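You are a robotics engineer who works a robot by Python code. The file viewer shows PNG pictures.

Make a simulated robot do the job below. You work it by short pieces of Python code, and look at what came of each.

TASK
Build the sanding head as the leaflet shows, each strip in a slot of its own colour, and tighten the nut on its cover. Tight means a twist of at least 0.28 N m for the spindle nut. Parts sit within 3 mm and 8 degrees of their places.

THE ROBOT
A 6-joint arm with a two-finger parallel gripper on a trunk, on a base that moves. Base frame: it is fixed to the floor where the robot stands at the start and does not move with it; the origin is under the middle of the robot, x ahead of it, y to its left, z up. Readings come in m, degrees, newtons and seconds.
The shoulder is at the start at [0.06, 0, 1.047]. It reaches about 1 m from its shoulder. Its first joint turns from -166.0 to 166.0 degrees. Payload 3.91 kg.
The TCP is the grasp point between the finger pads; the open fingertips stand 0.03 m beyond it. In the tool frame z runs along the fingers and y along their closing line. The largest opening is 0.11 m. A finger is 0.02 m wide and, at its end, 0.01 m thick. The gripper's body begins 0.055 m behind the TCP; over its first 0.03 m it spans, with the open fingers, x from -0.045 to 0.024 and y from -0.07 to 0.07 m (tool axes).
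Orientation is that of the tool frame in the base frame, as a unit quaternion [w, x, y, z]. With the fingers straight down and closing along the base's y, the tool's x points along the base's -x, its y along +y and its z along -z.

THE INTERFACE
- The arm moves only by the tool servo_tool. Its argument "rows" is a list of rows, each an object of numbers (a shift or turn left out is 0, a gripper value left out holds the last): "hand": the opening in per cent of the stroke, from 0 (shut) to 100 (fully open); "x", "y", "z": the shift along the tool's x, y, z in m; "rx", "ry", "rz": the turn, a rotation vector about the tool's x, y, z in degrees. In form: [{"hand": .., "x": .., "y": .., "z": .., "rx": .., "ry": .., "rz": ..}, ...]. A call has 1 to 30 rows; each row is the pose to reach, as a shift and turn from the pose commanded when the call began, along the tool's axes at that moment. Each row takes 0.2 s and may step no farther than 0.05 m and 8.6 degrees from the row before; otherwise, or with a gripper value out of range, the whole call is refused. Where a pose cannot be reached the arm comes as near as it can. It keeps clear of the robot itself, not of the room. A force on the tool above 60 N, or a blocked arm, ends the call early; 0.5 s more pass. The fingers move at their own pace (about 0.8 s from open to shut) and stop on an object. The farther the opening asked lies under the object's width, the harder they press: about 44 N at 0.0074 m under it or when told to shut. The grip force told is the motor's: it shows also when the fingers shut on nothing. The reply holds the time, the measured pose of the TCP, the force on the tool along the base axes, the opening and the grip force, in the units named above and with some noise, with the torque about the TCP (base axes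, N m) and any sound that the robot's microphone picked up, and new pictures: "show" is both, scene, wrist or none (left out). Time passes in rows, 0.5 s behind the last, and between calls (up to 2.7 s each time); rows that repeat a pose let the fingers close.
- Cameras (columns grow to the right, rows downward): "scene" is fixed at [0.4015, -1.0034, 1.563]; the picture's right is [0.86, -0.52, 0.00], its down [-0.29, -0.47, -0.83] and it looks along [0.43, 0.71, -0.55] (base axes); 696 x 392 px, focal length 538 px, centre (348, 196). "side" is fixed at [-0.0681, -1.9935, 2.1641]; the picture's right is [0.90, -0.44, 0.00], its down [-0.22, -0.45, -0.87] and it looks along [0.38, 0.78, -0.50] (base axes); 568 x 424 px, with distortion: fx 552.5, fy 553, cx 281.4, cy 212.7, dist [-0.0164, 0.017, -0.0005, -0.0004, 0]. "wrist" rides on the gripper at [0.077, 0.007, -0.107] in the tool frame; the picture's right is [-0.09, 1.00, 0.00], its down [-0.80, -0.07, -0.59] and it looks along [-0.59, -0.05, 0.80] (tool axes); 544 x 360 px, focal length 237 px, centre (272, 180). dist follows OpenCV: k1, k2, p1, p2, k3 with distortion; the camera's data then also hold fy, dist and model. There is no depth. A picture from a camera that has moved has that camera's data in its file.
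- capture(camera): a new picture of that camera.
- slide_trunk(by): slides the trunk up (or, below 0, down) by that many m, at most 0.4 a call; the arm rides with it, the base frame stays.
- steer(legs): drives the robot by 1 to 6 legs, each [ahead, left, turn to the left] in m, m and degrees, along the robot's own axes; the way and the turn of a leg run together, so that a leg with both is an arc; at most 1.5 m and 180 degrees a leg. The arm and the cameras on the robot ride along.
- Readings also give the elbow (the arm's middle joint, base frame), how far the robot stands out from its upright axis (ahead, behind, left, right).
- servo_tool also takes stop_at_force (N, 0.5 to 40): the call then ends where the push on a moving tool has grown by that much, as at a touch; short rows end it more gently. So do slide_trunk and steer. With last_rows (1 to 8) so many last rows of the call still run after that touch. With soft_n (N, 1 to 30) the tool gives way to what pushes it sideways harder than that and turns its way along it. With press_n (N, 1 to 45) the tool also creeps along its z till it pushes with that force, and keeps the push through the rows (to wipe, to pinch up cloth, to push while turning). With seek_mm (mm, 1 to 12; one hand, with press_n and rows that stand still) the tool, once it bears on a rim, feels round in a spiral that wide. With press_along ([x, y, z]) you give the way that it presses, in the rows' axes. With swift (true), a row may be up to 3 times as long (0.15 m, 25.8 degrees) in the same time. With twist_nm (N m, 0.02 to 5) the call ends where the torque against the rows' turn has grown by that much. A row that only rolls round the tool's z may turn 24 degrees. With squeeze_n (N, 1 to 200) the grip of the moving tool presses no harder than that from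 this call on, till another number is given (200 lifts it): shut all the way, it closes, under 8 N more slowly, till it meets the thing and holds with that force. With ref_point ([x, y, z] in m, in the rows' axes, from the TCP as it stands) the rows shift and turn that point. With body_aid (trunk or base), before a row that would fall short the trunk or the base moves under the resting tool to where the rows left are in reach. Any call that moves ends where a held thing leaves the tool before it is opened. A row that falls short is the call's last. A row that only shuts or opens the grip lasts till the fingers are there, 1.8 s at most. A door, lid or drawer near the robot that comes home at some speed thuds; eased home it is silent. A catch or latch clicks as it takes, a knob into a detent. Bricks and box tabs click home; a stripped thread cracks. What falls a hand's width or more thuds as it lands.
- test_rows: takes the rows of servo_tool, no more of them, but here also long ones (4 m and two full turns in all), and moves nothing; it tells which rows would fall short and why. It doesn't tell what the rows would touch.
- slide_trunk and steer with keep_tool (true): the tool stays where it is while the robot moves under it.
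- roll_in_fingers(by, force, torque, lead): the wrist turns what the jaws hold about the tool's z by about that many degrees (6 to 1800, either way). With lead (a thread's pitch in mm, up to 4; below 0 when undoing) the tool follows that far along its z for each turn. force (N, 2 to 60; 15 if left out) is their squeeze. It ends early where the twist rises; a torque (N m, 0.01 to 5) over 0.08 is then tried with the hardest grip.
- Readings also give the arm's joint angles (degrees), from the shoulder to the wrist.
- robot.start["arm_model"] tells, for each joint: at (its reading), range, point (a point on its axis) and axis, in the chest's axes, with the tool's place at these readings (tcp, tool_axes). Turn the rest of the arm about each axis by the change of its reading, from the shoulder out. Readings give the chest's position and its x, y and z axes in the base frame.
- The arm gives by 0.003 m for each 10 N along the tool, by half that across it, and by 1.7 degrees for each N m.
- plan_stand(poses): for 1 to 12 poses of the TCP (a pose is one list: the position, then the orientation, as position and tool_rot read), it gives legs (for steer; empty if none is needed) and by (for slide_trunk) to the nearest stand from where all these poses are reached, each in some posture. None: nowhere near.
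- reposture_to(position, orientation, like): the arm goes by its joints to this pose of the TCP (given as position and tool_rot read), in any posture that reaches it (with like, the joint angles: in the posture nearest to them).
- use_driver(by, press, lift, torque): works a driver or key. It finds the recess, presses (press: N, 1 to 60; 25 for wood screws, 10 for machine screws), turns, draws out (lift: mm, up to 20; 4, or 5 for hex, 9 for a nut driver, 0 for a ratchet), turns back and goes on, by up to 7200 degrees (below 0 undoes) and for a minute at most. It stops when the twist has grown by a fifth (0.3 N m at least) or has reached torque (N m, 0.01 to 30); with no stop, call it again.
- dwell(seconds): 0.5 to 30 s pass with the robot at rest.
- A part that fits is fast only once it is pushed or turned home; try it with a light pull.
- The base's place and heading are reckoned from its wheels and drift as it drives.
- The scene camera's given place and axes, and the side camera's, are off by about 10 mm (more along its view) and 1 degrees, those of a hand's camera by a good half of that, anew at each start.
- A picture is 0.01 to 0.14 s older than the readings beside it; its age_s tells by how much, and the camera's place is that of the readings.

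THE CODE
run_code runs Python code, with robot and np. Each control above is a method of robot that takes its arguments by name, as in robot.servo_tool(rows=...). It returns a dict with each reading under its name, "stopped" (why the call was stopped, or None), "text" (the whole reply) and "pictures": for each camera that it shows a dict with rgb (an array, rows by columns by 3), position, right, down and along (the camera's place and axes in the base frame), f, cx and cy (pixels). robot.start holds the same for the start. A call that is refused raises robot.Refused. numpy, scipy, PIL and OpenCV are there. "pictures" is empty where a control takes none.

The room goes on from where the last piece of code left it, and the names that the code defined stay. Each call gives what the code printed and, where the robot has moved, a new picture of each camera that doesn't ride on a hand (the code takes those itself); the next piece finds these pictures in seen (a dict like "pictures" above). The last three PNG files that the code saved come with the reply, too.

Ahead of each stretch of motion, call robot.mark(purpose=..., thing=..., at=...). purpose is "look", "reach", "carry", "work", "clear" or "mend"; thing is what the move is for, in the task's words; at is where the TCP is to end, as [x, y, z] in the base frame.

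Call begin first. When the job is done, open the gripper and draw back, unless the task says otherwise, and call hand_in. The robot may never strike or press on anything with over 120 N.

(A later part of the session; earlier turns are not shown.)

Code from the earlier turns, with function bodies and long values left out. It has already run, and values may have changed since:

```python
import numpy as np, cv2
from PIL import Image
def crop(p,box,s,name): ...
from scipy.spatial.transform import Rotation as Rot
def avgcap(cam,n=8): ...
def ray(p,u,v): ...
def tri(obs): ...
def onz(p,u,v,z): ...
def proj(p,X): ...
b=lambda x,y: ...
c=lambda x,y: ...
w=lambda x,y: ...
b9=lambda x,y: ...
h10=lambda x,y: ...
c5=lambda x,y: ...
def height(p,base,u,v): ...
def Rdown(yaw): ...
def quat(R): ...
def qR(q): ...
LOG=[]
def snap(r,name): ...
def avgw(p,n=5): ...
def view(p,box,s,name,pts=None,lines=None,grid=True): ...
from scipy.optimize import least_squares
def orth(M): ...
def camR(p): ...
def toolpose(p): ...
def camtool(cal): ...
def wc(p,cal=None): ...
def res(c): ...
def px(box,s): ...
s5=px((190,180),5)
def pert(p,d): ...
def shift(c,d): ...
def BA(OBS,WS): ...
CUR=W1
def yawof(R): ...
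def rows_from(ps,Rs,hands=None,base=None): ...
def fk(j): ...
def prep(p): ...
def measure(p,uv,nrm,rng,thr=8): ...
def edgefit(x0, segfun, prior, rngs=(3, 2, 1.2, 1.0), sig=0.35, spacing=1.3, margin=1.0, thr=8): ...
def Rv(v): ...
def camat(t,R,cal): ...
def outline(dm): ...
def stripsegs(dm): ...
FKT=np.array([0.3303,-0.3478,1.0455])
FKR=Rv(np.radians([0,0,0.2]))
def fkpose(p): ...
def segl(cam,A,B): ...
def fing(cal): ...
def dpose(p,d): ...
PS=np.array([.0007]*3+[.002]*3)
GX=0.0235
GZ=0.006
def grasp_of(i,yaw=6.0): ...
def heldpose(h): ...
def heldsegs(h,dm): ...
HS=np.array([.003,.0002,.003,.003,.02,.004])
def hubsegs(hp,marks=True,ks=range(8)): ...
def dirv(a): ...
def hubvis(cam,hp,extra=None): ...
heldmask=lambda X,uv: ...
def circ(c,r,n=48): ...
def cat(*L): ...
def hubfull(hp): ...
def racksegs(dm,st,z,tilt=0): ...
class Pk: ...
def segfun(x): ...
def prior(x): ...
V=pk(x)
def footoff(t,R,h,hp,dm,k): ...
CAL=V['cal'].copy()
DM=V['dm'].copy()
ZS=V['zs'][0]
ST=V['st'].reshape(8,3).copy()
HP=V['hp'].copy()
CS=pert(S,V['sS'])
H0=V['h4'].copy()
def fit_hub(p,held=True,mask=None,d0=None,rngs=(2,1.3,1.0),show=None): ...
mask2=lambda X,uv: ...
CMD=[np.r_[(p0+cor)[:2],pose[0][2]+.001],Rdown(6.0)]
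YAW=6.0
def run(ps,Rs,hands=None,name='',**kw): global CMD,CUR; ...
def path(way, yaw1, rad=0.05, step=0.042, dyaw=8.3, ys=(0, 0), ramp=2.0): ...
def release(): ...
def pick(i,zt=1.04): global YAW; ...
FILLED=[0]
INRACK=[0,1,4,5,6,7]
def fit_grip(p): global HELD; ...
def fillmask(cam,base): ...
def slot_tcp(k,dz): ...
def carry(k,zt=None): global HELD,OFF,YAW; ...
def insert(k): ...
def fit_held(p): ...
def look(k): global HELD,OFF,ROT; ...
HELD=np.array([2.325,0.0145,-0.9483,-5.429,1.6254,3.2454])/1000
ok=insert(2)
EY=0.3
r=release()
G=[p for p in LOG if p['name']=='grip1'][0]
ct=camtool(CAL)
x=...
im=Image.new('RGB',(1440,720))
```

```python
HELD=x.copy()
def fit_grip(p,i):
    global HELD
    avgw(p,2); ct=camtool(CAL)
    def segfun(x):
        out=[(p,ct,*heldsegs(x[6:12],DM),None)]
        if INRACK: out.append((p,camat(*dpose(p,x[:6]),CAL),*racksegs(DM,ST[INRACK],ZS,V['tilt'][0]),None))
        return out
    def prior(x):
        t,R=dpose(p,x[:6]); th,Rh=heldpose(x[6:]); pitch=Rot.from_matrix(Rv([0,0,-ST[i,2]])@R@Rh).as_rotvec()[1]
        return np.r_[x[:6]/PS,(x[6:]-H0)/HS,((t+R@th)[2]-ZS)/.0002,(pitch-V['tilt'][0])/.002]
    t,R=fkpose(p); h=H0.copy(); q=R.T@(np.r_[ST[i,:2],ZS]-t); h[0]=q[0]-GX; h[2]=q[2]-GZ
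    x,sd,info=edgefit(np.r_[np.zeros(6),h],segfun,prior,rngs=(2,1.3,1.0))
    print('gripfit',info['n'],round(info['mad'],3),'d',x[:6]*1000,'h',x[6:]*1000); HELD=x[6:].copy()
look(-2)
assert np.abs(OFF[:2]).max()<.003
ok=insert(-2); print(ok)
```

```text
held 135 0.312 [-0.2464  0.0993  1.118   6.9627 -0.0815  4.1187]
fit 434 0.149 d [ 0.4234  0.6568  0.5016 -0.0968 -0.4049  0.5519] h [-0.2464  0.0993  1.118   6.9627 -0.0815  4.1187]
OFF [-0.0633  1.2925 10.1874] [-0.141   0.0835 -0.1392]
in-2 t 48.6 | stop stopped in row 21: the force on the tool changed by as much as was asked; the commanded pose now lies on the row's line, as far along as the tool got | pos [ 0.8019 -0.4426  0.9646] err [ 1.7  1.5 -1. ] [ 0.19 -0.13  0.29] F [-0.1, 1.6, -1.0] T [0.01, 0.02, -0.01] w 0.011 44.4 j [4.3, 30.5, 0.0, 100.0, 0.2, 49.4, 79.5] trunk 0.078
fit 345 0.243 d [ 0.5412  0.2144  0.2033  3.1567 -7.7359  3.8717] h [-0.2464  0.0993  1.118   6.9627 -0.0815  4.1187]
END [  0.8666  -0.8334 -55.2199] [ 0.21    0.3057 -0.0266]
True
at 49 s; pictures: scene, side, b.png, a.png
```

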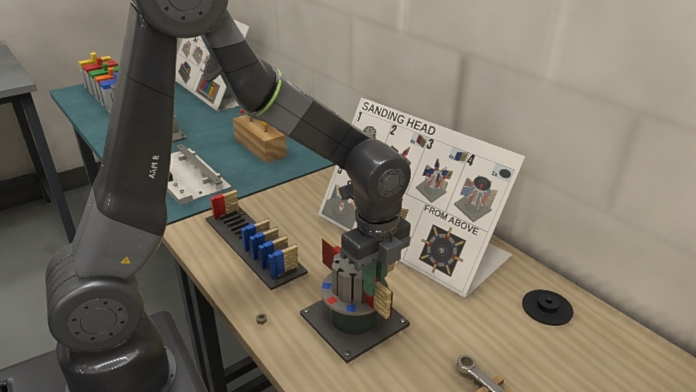

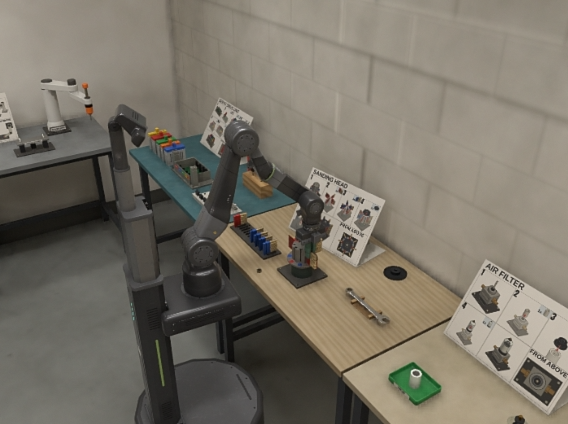

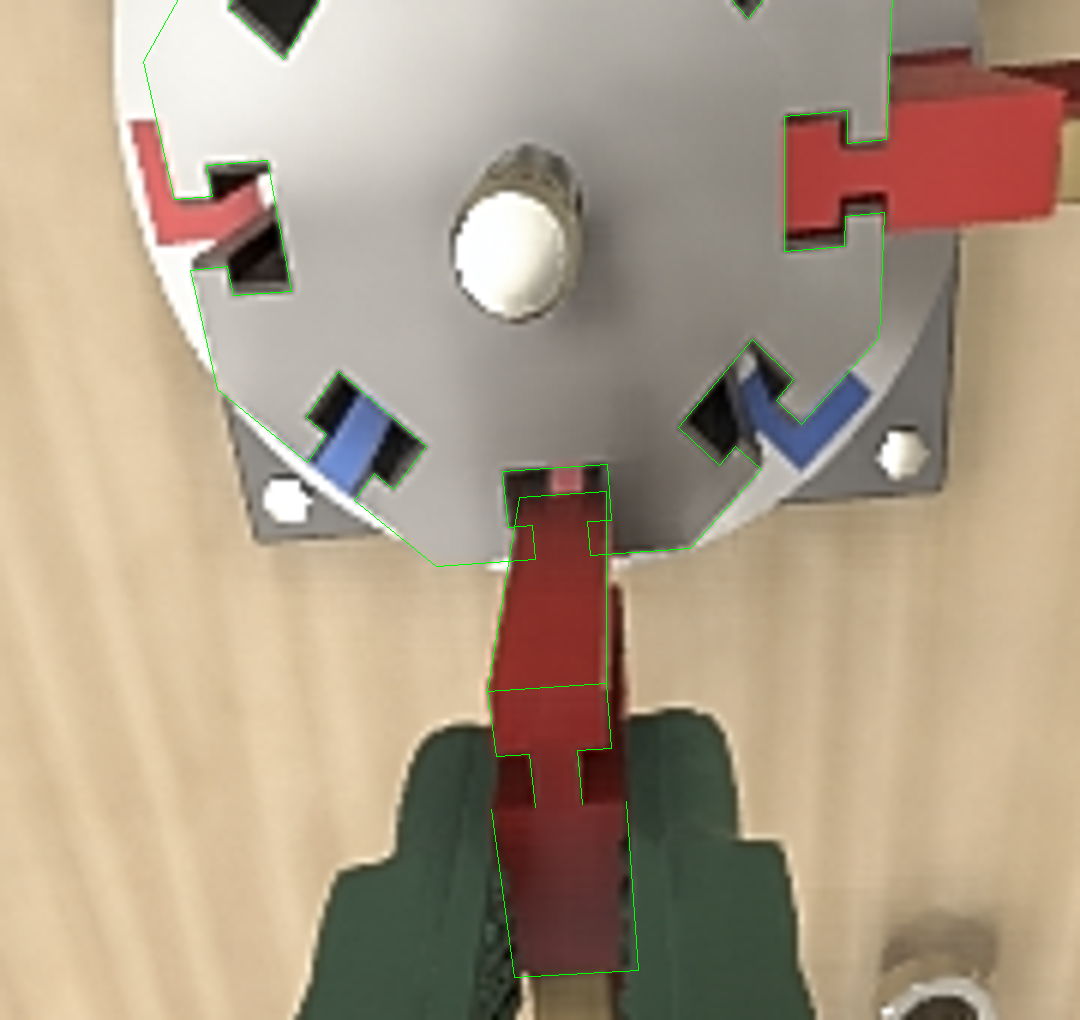

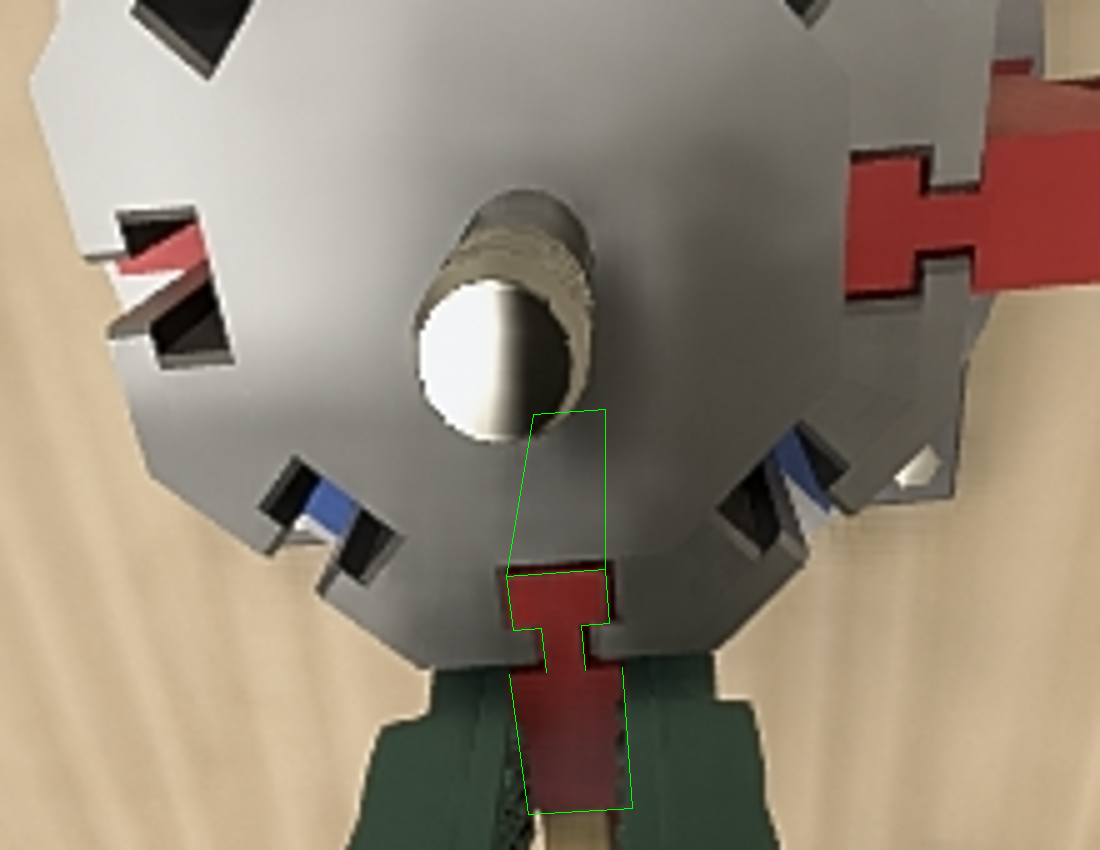

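```python
FILLED.append(-2); ER=np.array([.0005,.0004,-.0003]); EH=np.array([.0028,.002,-.0008])
r=release(); assert r['gripper_width']>.02
pick(0,zt=1.05); INRACK.remove(0); fit_grip(CUR,0)
def carry(k,zt=1.06):
    global YAW
    col='blue strip' if k%2 else 'red strip'
    tg=slot_tcp(k,.009)-EH; yaw=np.degrees(HP[3])+45*k-EY
    ps,Rs=path([CMD[0]+[0,0,.16],np.r_[tg[:2],zt],tg],yaw,rad=[.10,zt-tg[2]-.012],ys=(.07,.02),ramp=2.5)
    assert len(ps)<=30,len(ps)
    if abs(k)>2: print(robot.test_rows(rows=rows_from(ps,Rs))['text'])
    robot.mark(purpose='carry',thing=col,at=slot_tcp(k,-.056).tolist())
    r=run(ps,Rs,None,'over%d'%k); YAW=yaw
    assert r['stopped'] is None
    look(k)
carry(-4)
```

```text
open t 49.4 | stop None | pos [ 0.8023 -0.4421  0.964 ] err [ 2.2  1.9 -1.6] [ 0.12 -0.12  0.35] F [-1.1, -0.6, -0.1] T [-0.01, 0.01, -0.01] w 0.0258 0.1 j [4.2, 30.6, 0.0, 100.0, 0.1, 49.3, 79.6] trunk 0.078
{'mean force': [-0.17, 0.58, 0.31]}
at0 t 54.2 | stop None | pos [0.7036 0.0553 0.8925] err [1.1 1.3 0.1] [0.29 0.   0.18] F [0.1, 0.5, -0.7] T [0.01, -0.01, 0.01] w 0.0258 0.0 j [-59.3, 46.3, 0.0, 86.6, 0.2, 46.9, 53.3] trunk 0.078
off [0.5763 0.9473 0.3708]
grip0 t 55.0 | stop None | pos [0.704  0.0554 0.893 ] err [1.4 1.4 0.6] [ 0.17 -0.01  0.25] F [0.4, -1.2, 0.5] T [-0.05, 0.02, -0.01] w 0.0108 44.1 j [-59.3, 46.3, 0.0, 86.5, 0.1, 47.1, 53.3] trunk 0.078
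{'mean force': [-0.18, -0.18, 0.17]}
gripfit 328 0.152 d [ 0.2482 -0.333   0.1731  0.7878 -1.1148 -0.0449] h [ 2.8138  0.0292  1.7796 -2.6524 -1.4242  8.8508]
would fall short: row 25, 26, 27, 28 (row 25: joint 6 at its end (1 is at the shoulder); short by 0.014 m and 6.0 degrees; no clear posture reaches the last pose from here; it does with the base 0.071 m ahead and 0.071 to the left; it does with the tool turned by [15.0, 2.0, 0.0] degrees about the base axes; with body_aid the robot looks for a place from which the rows are in reach)
over-4 t 61.1 | stop None | pos [ 0.738  -0.3378  1.0588] err [-2.5 59.7 28.2] [ 0.33 -0.2  13.97] F [0.4, -0.4, -0.9] T [-0.02, 0.0, -0.01] w 0.0108 43.8 j [-12.2, 12.7, 0.0, 105.1, 0.3, 62.0, 172.3] trunk 0.078
{'out of reach, approached as far as the arm can': 'row 25 (row 25: joint 6 at its end (1 is at the shoulder); short by 0.016 m and 7.0 degrees)'}
held 142 0.251 [ 2.7853  0.1363  1.7163  1.6905 -1.3821 11.8912]
fit 425 0.147 d [ 1.0248 -0.0889  0.4337 -2.0032  0.5018  0.6265] h [ 2.7853  0.1363  1.7163  1.6905 -1.3821 11.8912]
OFF [ -1.5384 -63.6047  38.5941] [-0.2874  0.0879 13.0294]
at 61 s; pictures: scene, side, b.png
```

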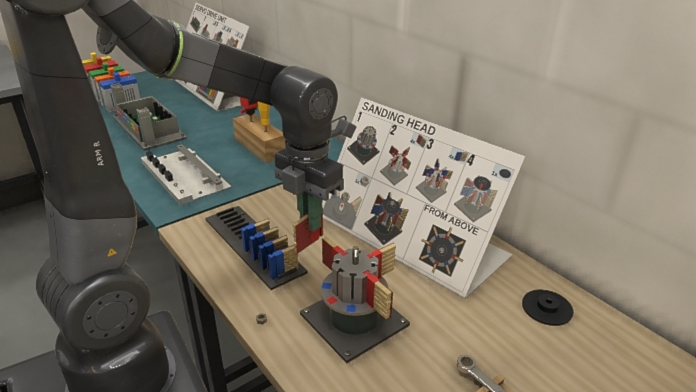

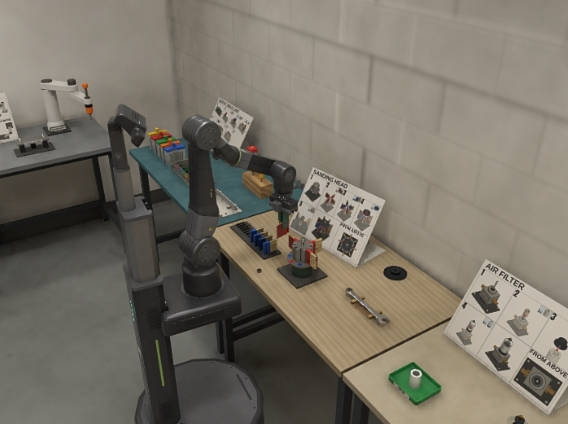

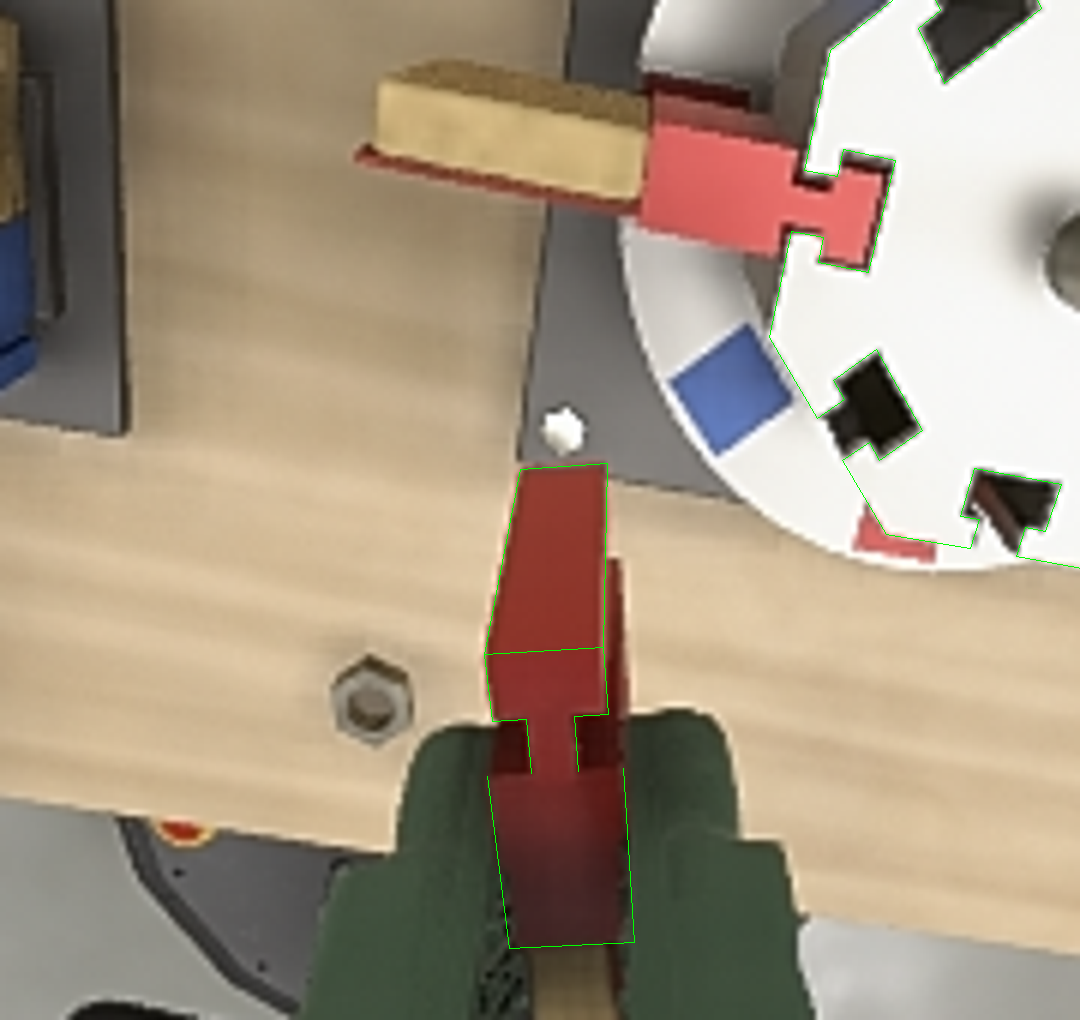

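```python
WN=CUR
ZT=ZS-.056-.005
print('cover',onz(CS,*px((400,270),5)(738,186),ZT+.004),'nut',onz(camat(*WN['pose'],CAL),*px((170,10),6)(372,705),ZT+.008),onz(CS,*s5(357,687),ZT+.008))
print('edge',onz(CS,158,229,ZT),onz(CS,277,391,ZT),onz(camat(*WN['pose'],CAL),170,142.5,ZT))
def ik(p,R,dB=(0,0,0)):
    def res(q):
        t,Q=fk([q[0],q[1],0,q[2],q[3],q[4],q[5]]); return np.r_[(FKT+dB+FKR@t-p)*100,Rot.from_matrix(FKR@Q@R.T).as_rotvec()*30]
    s=least_squares(res,[0,40,80,0,60,-yawof(R)],bounds=([-170,-84,-14,-90,-115,-400],[170,118,170,90,115,400])); return s.x.round(1),round(s.cost,5)
cov=onz(CS,*px((400,270),5)(738,186),ZT+.004)
for dB in [(0,0,0),(0.01,.045,0),(0.015,.05,0)]:
    print(dB)
    for n,p,y in [('k-4',slot_tcp(-4,.01),-173.7),('cover',cov+[0,0,.032],0),('cover up',cov+[0,0,.09],0),('nut',np.array([.645,-.30,ZT+.031]),0),('nut up',np.array([.645,-.30,1.0]),0)]:
        print('  ',n,*ik(p,Rdown(y),np.array(dB)))
print(CUR['r']['text'])
```

```text
cover [ 1.1312 -0.5602  0.8283] nut [ 0.65   -0.3024  0.8323] [ 0.6446 -0.3069  0.8323]
edge [0.5545 0.0828 0.8243] [ 0.6032 -0.4664  0.8243] [ 0.5922 -0.2107  0.8243]
(0, 0, 0)
   k-4 [ -2.7  16.6 106.1  -0.1  57.3 176.7] 0.0
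   cover [ 11.3  81.2  16.1  -0.1  82.7 -11.1] 0.0
   cover up [ 11.3  77.9  14.   -0.1  88.1 -11.1] 0.0
   nut [-25.1  36.3 130.   -0.2  13.8  25.4] 0.0
   nut up [-25.1   8.2 122.7  -0.   49.1  25.3] 0.0
(0.01, 0.045, 0)
   k-4 [  4.7  16.4 106.3  -0.1  57.3 169.3] 0.0
   cover [ 14.7  82.3  13.7  -0.1  84.  -14.5] 0.0
   cover up [ 14.7  79.   11.5  -0.1  89.5 -14.5] 0.0
   nut [-16.   36.  132.3  -0.2  11.7  16.4] 0.0
   nut up [-16.    6.3 124.7  -0.1  49.1  16.3] 0.0
(0.015, 0.05, 0)
   k-4 [  5.5  16.  106.8  -0.1  57.2 168.4] 0.0
   cover [ 15.2  81.5  15.5  -0.1  83.  -15. ] 0.0
   cover up [ 15.2  78.2  13.4  -0.1  88.5 -15. ] 0.0
   nut [-15.2  35.9 133.2  -0.2  10.9  15.6] 0.0
   nut up [-15.2   5.6 125.4  -0.1  49.1  15.4] 0.0
t: 61.1
position: [0.7378, -0.3393, 1.0584]
tool_rot: [-0.002, 0.985, 0.174, 0.001]
wrist_force: [0.4, -0.4, -0.9]
torque: [-0.02, 0.0, -0.01]
gripper_width: 0.0108
grip_force: 43.8
joint angles: [-12.2, 12.7, 0.0, 105.1, 0.3, 62.0, 172.3]
elbow: [0.4355, -0.3433, 1.4763]
out of reach, approached as far as the arm can: row 25 (row 25: joint 6 at its end (1 is at the shoulder); short by 0.016 m and 7.0 degrees)
joints allow a turn about the tool's z of: [0.0, -340.0]
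trunk travel left (down, up): [-0.462, 0.078]
robot x, y, heading: [0.3292, -0.3509, 0.1]
stands out: [0.508, 0.28, 0.28, 0.28]
chest position: [0.3311, -0.3508, 1.0471]
chest axes: [[1.0, 0.0065, -0.0004], [-0.0065, 1.0, -0.0001], [0.0004, 0.0001, 1.0]]
at 61 s; pictures: none, as the robot has not moved
```

```python
robot.mark(purpose='carry',thing='red strip',at=slot_tcp(-4,-.056).tolist())
r=robot.steer(legs=[[0.022,0.052,0]],keep_tool=True)
print(r['text'])
CUR=snap(r,'stepped'); avgw(CUR,3)
Image.fromarray(CUR['rgb']).resize((1088,720),Image.BICUBIC).save('a.png')
```

```text
t: 62.7
position: [0.7387, -0.3373, 1.0588]
tool_rot: [-0.002, 0.985, 0.175, 0.001]
wrist_force: [0.2, 1.1, -0.7]
torque: [-0.01, 0.01, 0.0]
gripper_width: 0.0108
grip_force: 43.7
joint angles: [-3.8, 10.3, 0.0, 107.9, 0.4, 61.6, 163.9]
elbow: [0.4382, -0.2949, 1.48]
trunk travel left (down, up): [-0.462, 0.078]
robot x, y, heading: [0.3519, -0.298, 0.5]
stands out: [0.486, 0.28, 0.28, 0.28]
chest position: [0.3536, -0.2973, 1.0463]
chest axes: [[1.0, 0.008, -0.0007], [-0.008, 1.0, -0.001], [0.0007, 0.001, 1.0]]
at 63 s; pictures: scene, side, a.png
```

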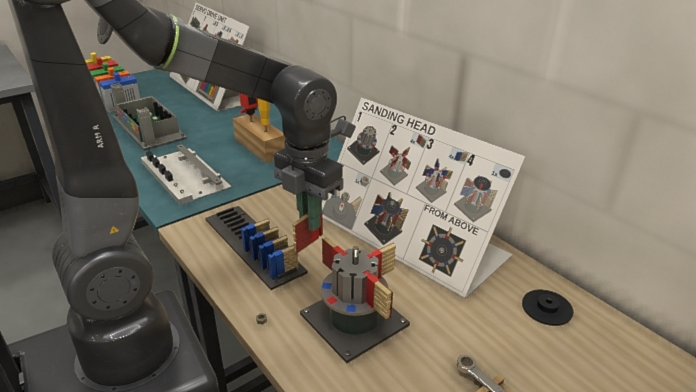

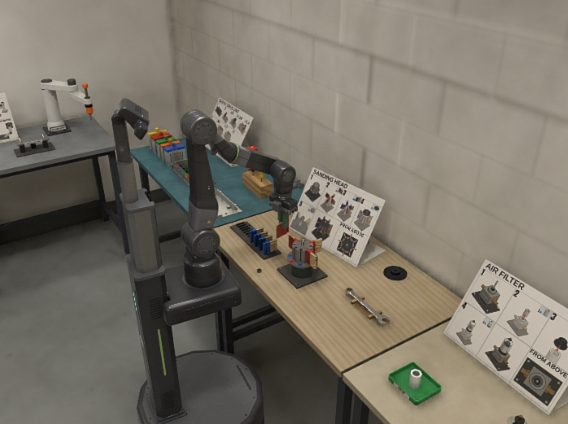

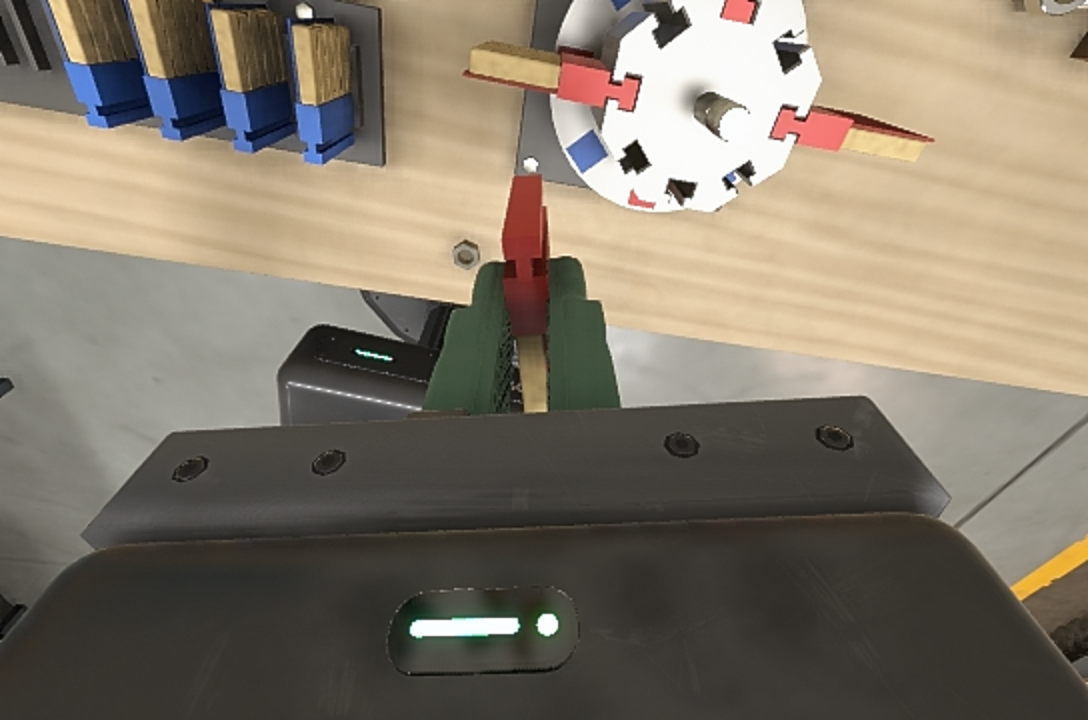

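```python
for p in LOG[:-1]: p['base']=(FKT+np.array([.001,0,0]),FKR)
BASE=(FKT+np.array([.001+.0225,.0535,0]),Rv(np.radians([0,0,.286])))
def fkpose(p):
    t,R=fk(p['r']['joint angles']); b=p.get('base',BASE); return b[0]+b[1]@t,b[1]@R
print(fkpose(CUR)[0],fkpose(WN)[0])
look(-4)
dd=(CUR['pose'][0]-fkpose(CUR)[0])-(WN['pose'][0]-fkpose(WN)[0]); print('drift',dd)
BASE=(BASE[0]+np.r_[dd[:2],0],BASE[1])
t,R=CUR['pose']; print(Rot.from_matrix(R@Rdown(yawof(R)).T).as_rotvec(degrees=True),yawof(R))
CMD=[t.copy(),R.copy()]; YAW=yawof(R)
tg=slot_tcp(-4,.010); yaw=np.degrees(HP[3])-180+.3
ps,Rs=path([np.r_[tg[:2],t[2]-.005],tg],yaw,rad=.02,step=.025,ys=(0,.01))
tr=robot.test_rows(rows=rows_from(ps,Rs)); print(tr)
```

```text
[ 0.7389 -0.3356  1.0581] [ 0.738  -0.3378  1.0588]
held 150 0.294 [ 2.7844  0.1752  1.6419  3.6031 -2.1451 14.3406]
fit 438 0.149 d [ 0.3196 -0.5886  0.3832 -2.5263  1.5043  0.8838] h [ 2.7844  0.1752  1.6419  3.6031 -2.1451 14.3406]
OFF [ -1.762  -65.3942  37.945 ] [-0.4296  0.0171 12.9407]
drift [-0.0007 -0.0005 -0.0001]
[ 0.2688 -0.1071  0.0004] -159.94099522612092
{'stopped': None, 'text': 'every row is in reach', 'every row is in reach': '', 'pictures': {}}
at 63 s; pictures: scene, side, b.png
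```

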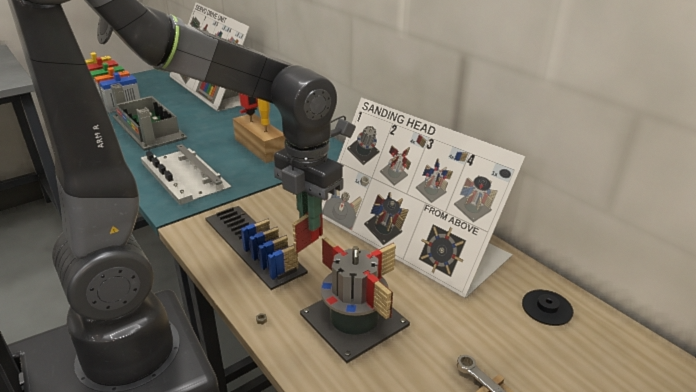

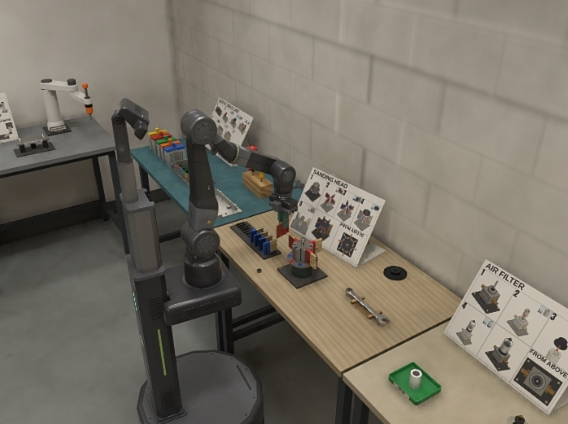

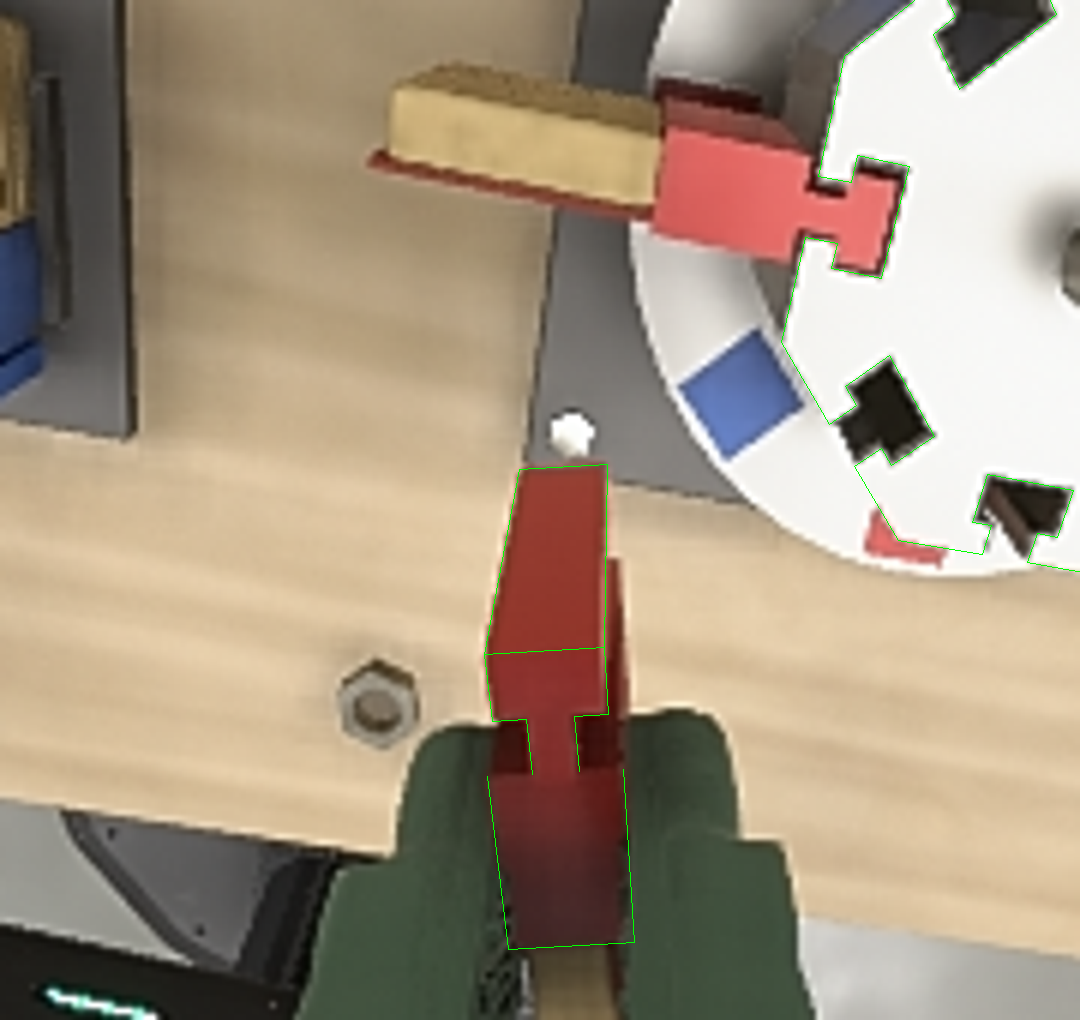

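```python
r=run(ps,Rs,None,'over-4b'); YAW=yaw
look(-4)
```

```text
over-4b t 64.5 | stop None | pos [ 0.7416 -0.3951  1.0304] err [-1.9  0.6 -0.3] [ 0.12 -0.13 -0.05] F [-0.1, 0.0, -0.7] T [0.0, -0.02, 0.0] w 0.0108 44.6 j [6.3, 15.0, 0.0, 108.1, 0.1, 56.8, 167.4] trunk 0.078
held 143 0.29 [ 2.8312  0.2152  1.5787  4.0911 -1.6073 15.0086]
fit 329 0.148 d [ 1.0254 -1.5564  0.3117 -0.861   0.9056  0.5567] h [ 2.8312  0.2152  1.5787  4.0911 -1.6073 15.0086]
OFF [ 0.8084  0.7021 10.1251] [-0.2986 -0.0111 -0.5812]
at 65 s; pictures: scene, side, b.png
```

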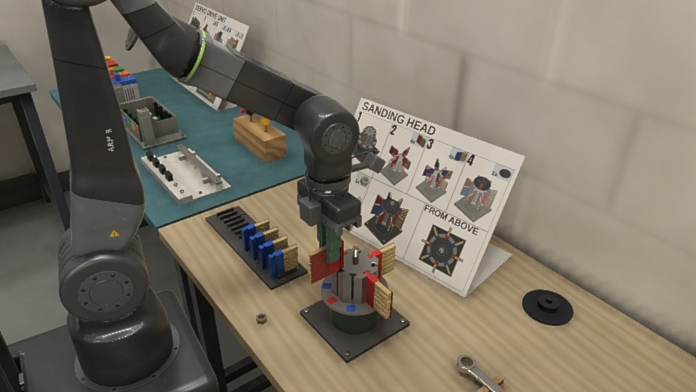

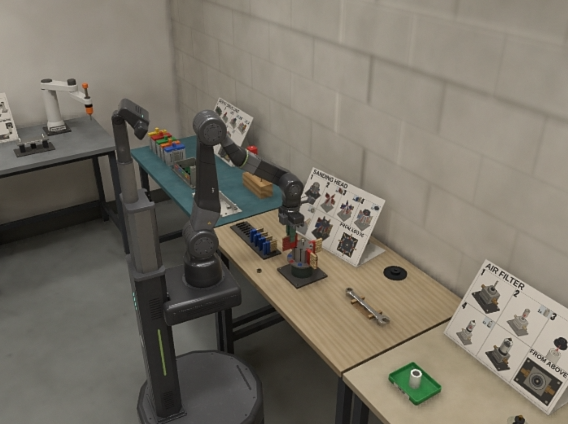

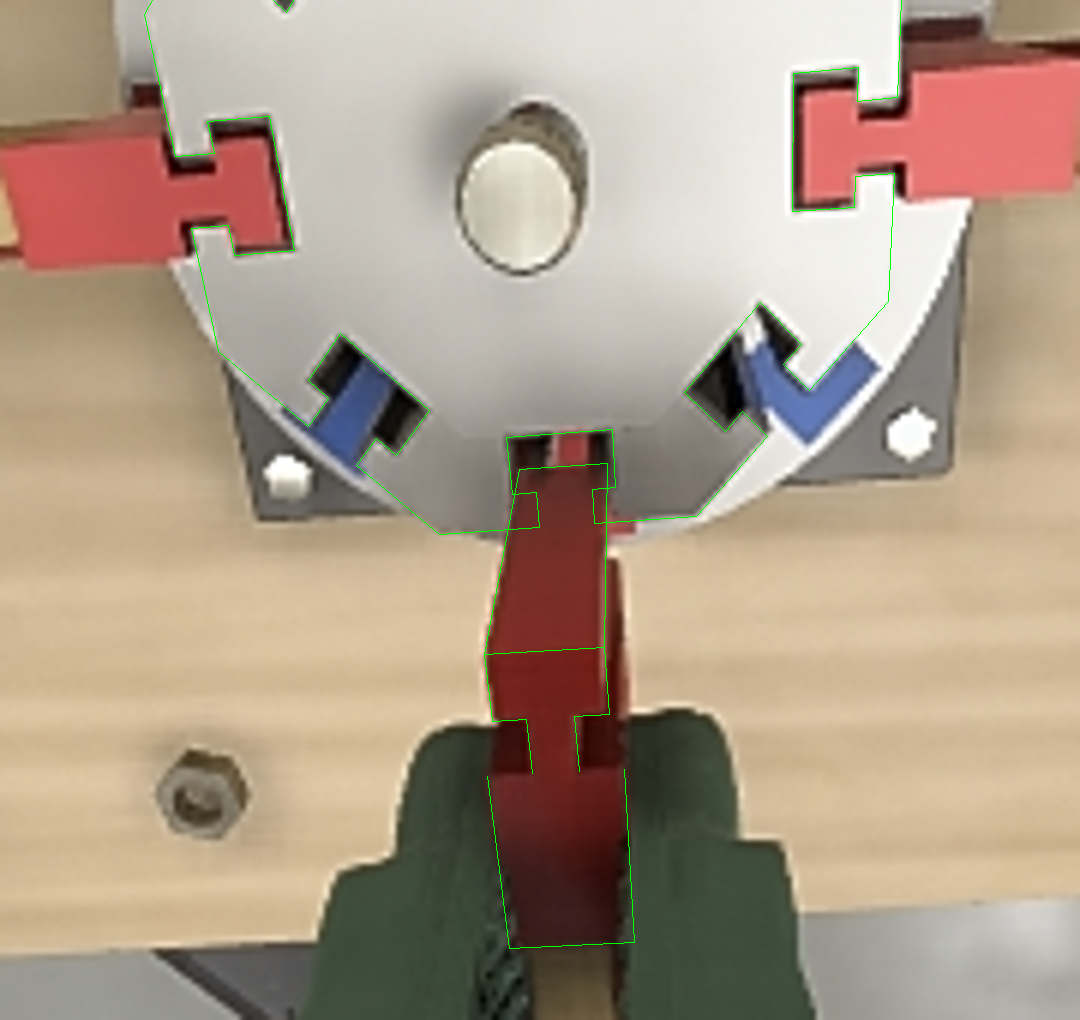

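```python
ok=insert(-4); print(ok)
```

```text
in-4 t 69.3 | stop stopped in row 21: the force on the tool changed by as much as was asked; the commanded pose now lies on the row's line, as far along as the tool got | pos [ 0.7436 -0.3945  0.9644] err [-0.6  0.4 -1. ] [ 0.18 -0.13  0.06] F [-0.9, 0.0, 1.1] T [0.0, 0.04, 0.04] w 0.0108 44.1 j [6.2, 23.0, 0.0, 112.4, 0.2, 44.5, 167.3] trunk 0.078
fit 231 0.264 d [-0.0596 -0.586   0.0042 -6.8944 -2.5474 -1.9418] h [ 2.8312  0.2152  1.5787  4.0911 -1.6073 15.0086]
END [ -0.4723  -0.4583 -56.0511] [ 0.0101  0.1614 -0.6104]
True
at 69 s; pictures: scene, side, a.png
```

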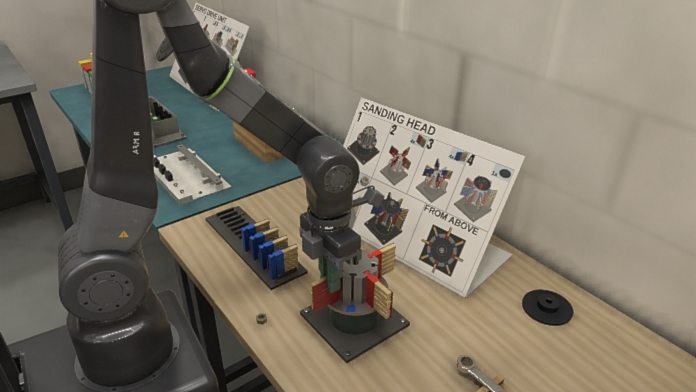

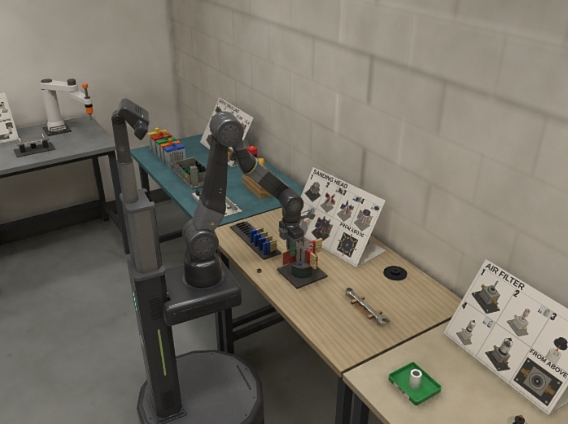

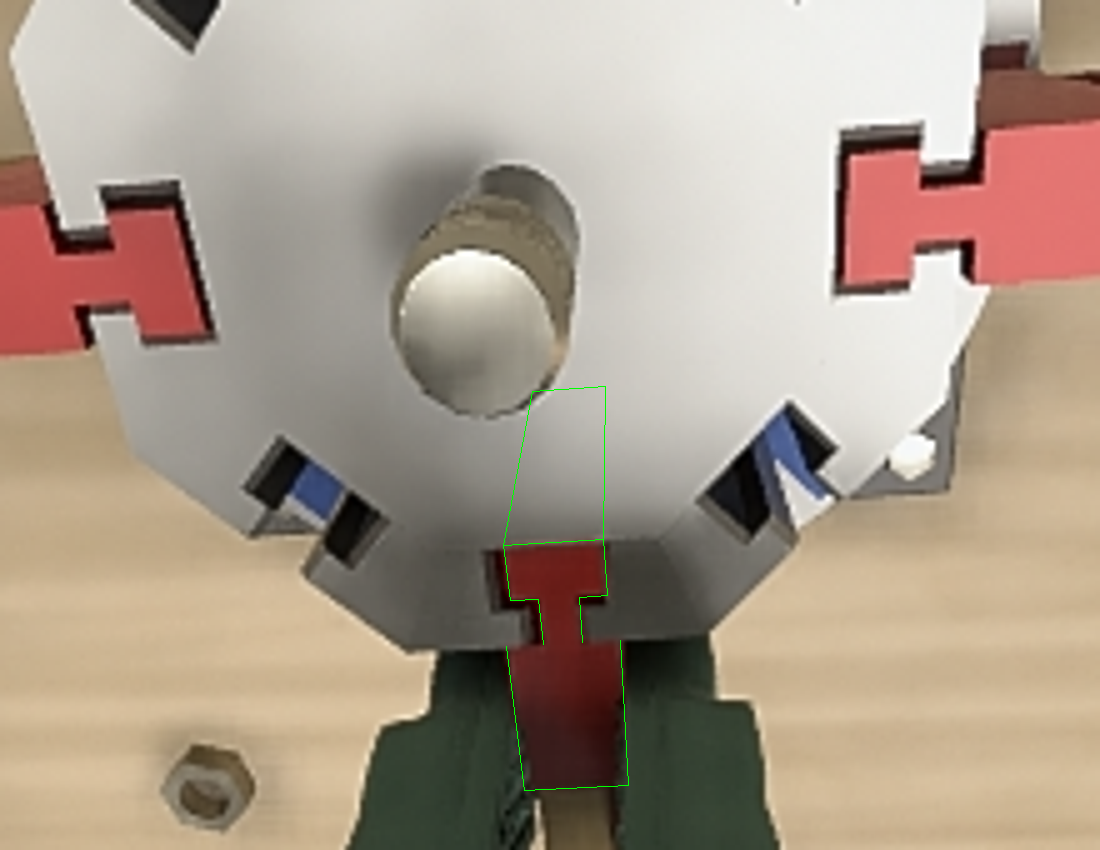

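```python
FILLED.append(-4); ER=np.array([-.0008,-.0003,0]); EH=np.array([-.0005,-.0003,-.0002]); EY=0.0
def reach_ok(ps,Rs):
    assert len(ps)<=30,len(ps)
    t=robot.test_rows(rows=rows_from(ps,Rs))['text']; assert t.startswith('every row'),t
def pick(i,zt=1.04):
    global YAW
    col='red strip' if i<4 else 'blue strip'
    g=np.r_[ST[i,:2],ZS+.0068]+.025*dirv(6.2); gc=g-ER
    ps,Rs=path([np.r_[CMD[0][:2],zt],gc+[0,0,.10],gc],6.2-EY,rad=[.035,.045],ys=(.04,.05),ramp=2.5)
    reach_ok(ps,Rs); robot.mark(purpose='reach',thing=col,at=g.tolist())
    r=run(ps,Rs,None,'at%d'%i); YAW=6.2-EY
    e=fkpose(CUR)[0]-g; print('off',e*1000)
    assert r['stopped'] is None and np.abs(e).max()<.003 and np.linalg.norm(r['wrist_force'])<4
    r=run([CMD[0]],[CMD[1]],[0],'grip%d'%i)
    assert .009<r['gripper_width']<.013
    INRACK.remove(i); fit_grip(CUR,i)
def carry(k,zt=1.06):
    global YAW
    col='blue strip' if k%2 else 'red strip'
    tg=slot_tcp(k,.009)-EH; yaw=np.degrees(HP[3])+45*k-EY
    ps,Rs=path([np.r_[CMD[0][:2],zt],np.r_[tg[:2],zt],tg],yaw,rad=[.09,zt-tg[2]-.012],ys=(.07,.02),ramp=2.5)
    reach_ok(ps,Rs)
    robot.mark(purpose='carry',thing=col,at=slot_tcp(k,-.056).tolist())
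    r=run(ps,Rs,None,'over%d'%k); YAW=yaw
    assert r['stopped'] is None
    look(k)
r=release(); assert r['gripper_width']>.02
pick(4)
carry(1)
```

```text
open t 69.9 | stop None | pos [ 0.7432 -0.395   0.9638] err [-0.9 -0.1 -1.6] [ 0.19 -0.03 -0.04] F [-0.5, -0.3, 0.2] T [0.01, 0.0, 0.0] w 0.0257 0.1 j [6.3, 23.1, 0.0, 112.4, 0.2, 44.5, 167.3] trunk 0.078
{'mean force': [-1.16, 0.43, 0.66]}
at4 t 76.5 | stop None | pos [ 0.718  -0.0964  0.8903] err [-2.3 -0.4 -1.9] [-0.18 -0.1  -0.06] F [1.1, 0.7, 0.2] T [-0.04, -0.02, -0.01] w 0.0257 0.1 j [-43.2, 35.3, 0.0, 112.3, -0.4, 32.5, 37.7] trunk 0.078
off [-1.5037 -0.1371 -1.8648]
grip4 t 77.3 | stop None | pos [ 0.7187 -0.0959  0.8898] err [-1.7  0.1 -2.3] [ 0.28 -0.35 -0.11] F [0.4, 0.7, 0.2] T [0.06, -0.01, 0.02] w 0.0106 43.7 j [-43.1, 35.3, 0.0, 112.4, -0.1, 31.9, 37.4] trunk 0.078
{'mean force': [0.04, 0.58, -0.27]}
gripfit 704 0.349 d [-0.4349 -0.6949 -0.177  -6.8857  4.7246 -0.2378] h [ 0.0945  0.0456 -1.5517  3.4148  1.8782 -1.0086]
over1 t 81.1 | stop None | pos [ 0.8294 -0.3489  1.0259] err [-1.4 -0.3 -0.7] [ 0.05 -0.02  0.1 ] F [-0.3, 0.2, -0.5] T [-0.02, 0.02, -0.01] w 0.0106 43.8 j [-1.3, 24.3, 0.0, 96.5, 0.0, 59.2, -49.8] trunk 0.078
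held 138 0.276 [-0.1557  0.027  -1.3713  2.578   3.0149 -0.7006]
fit 358 0.155 d [ 0.2409 -2.6048  0.1893  1.4608  1.4115 -1.1067] h [-0.1557  0.027  -1.3713  2.578   3.0149 -0.7006]
OFF [-2.1911 -0.9934  8.4519] [-0.0166  0.1085  0.0779]
at 81 s; pictures: scene, side, b.png
```

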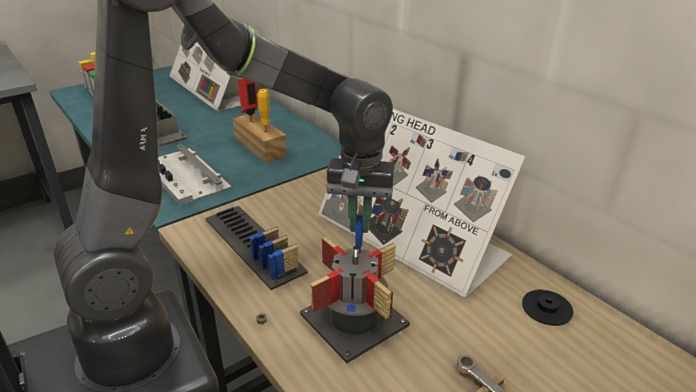

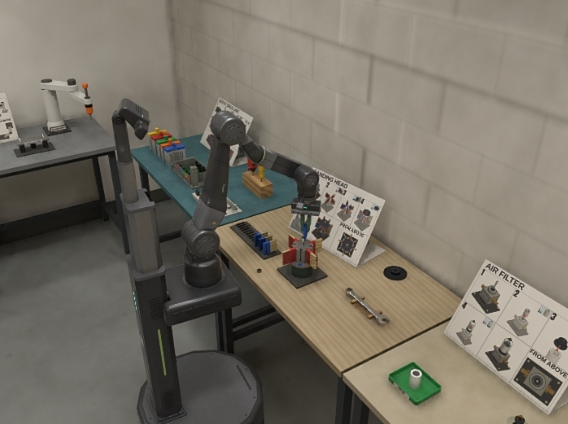

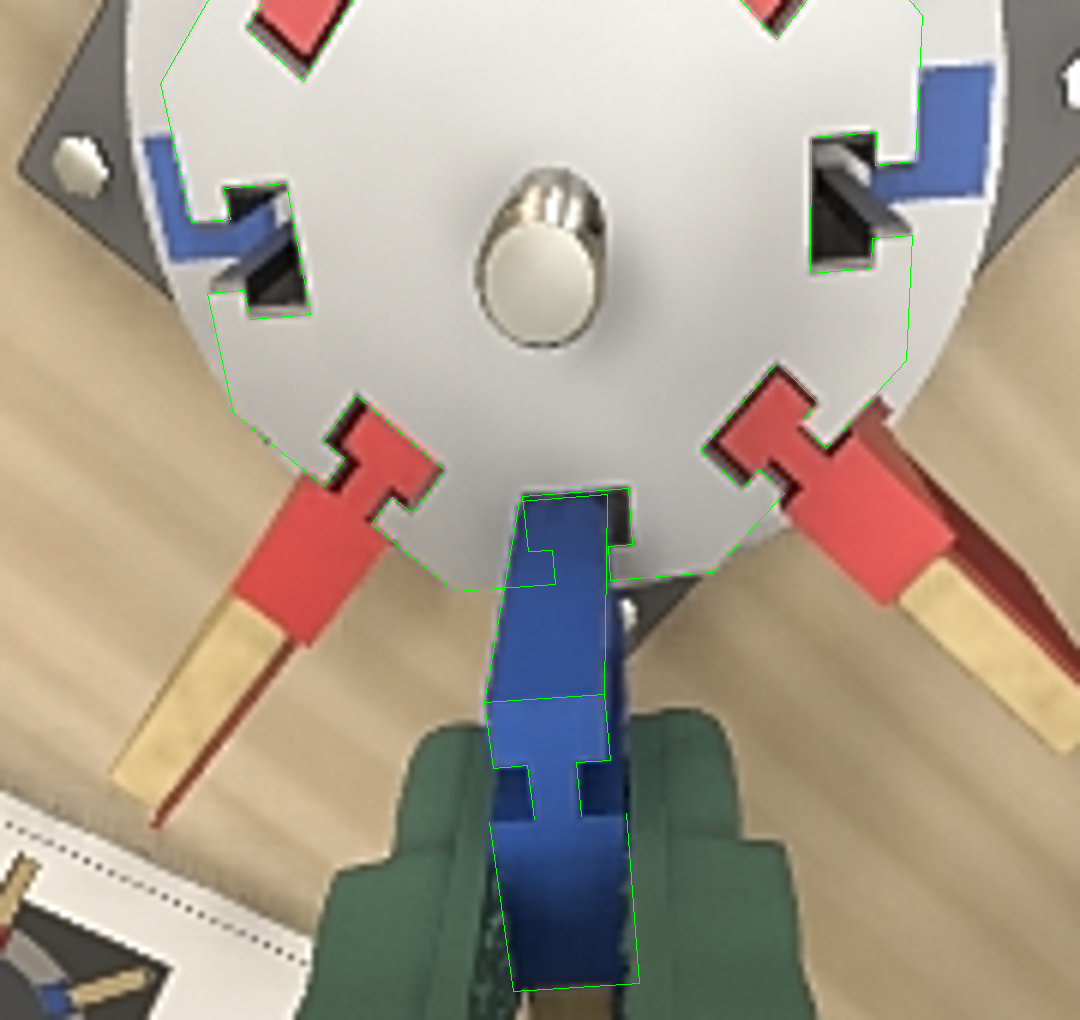

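```python
BASE=(BASE[0]+[0.0002,-.0006,0],Rv(np.radians([0,0,.13])))
G=[p for p in LOG if p['name']=='grip4'][0]
fit_grip(G,4); look(1)
view(G,(60,60,330,200),5,'a.png',lines=segl(camtool(CAL),*heldsegs(HELD,DM))+segl(camat(*fkpose(G),CAL),*racksegs(DM,ST[INRACK],ZS)))
print(fkpose(G)[0]-G['cmd'][0],CUR['pose'][0]-CUR['cmd'][0])
```

```text
gripfit 761 0.15 d [-1.3811  0.1577  0.5253 -2.0533 -2.3051  3.104 ] h [-0.1199  0.0769 -1.3462 -0.2558  9.9336  0.7659]
held 146 0.217 [-0.1405  0.0516 -1.4862 -3.0528 14.4108  0.8681]
fit 356 0.155 d [ 0.1952 -0.7222  0.1855  1.4636  1.3764  1.313 ] h [-0.1405  0.0516 -1.4862 -3.0528 14.4108  0.8681]
OFF [-2.8441 -0.67    8.5334] [ 0.3045  0.7603 -0.0284]
[-0.0009 -0.0015 -0.0023] [-0.0011 -0.0029 -0.0005]
at 81 s; pictures: b.png, a.png
```

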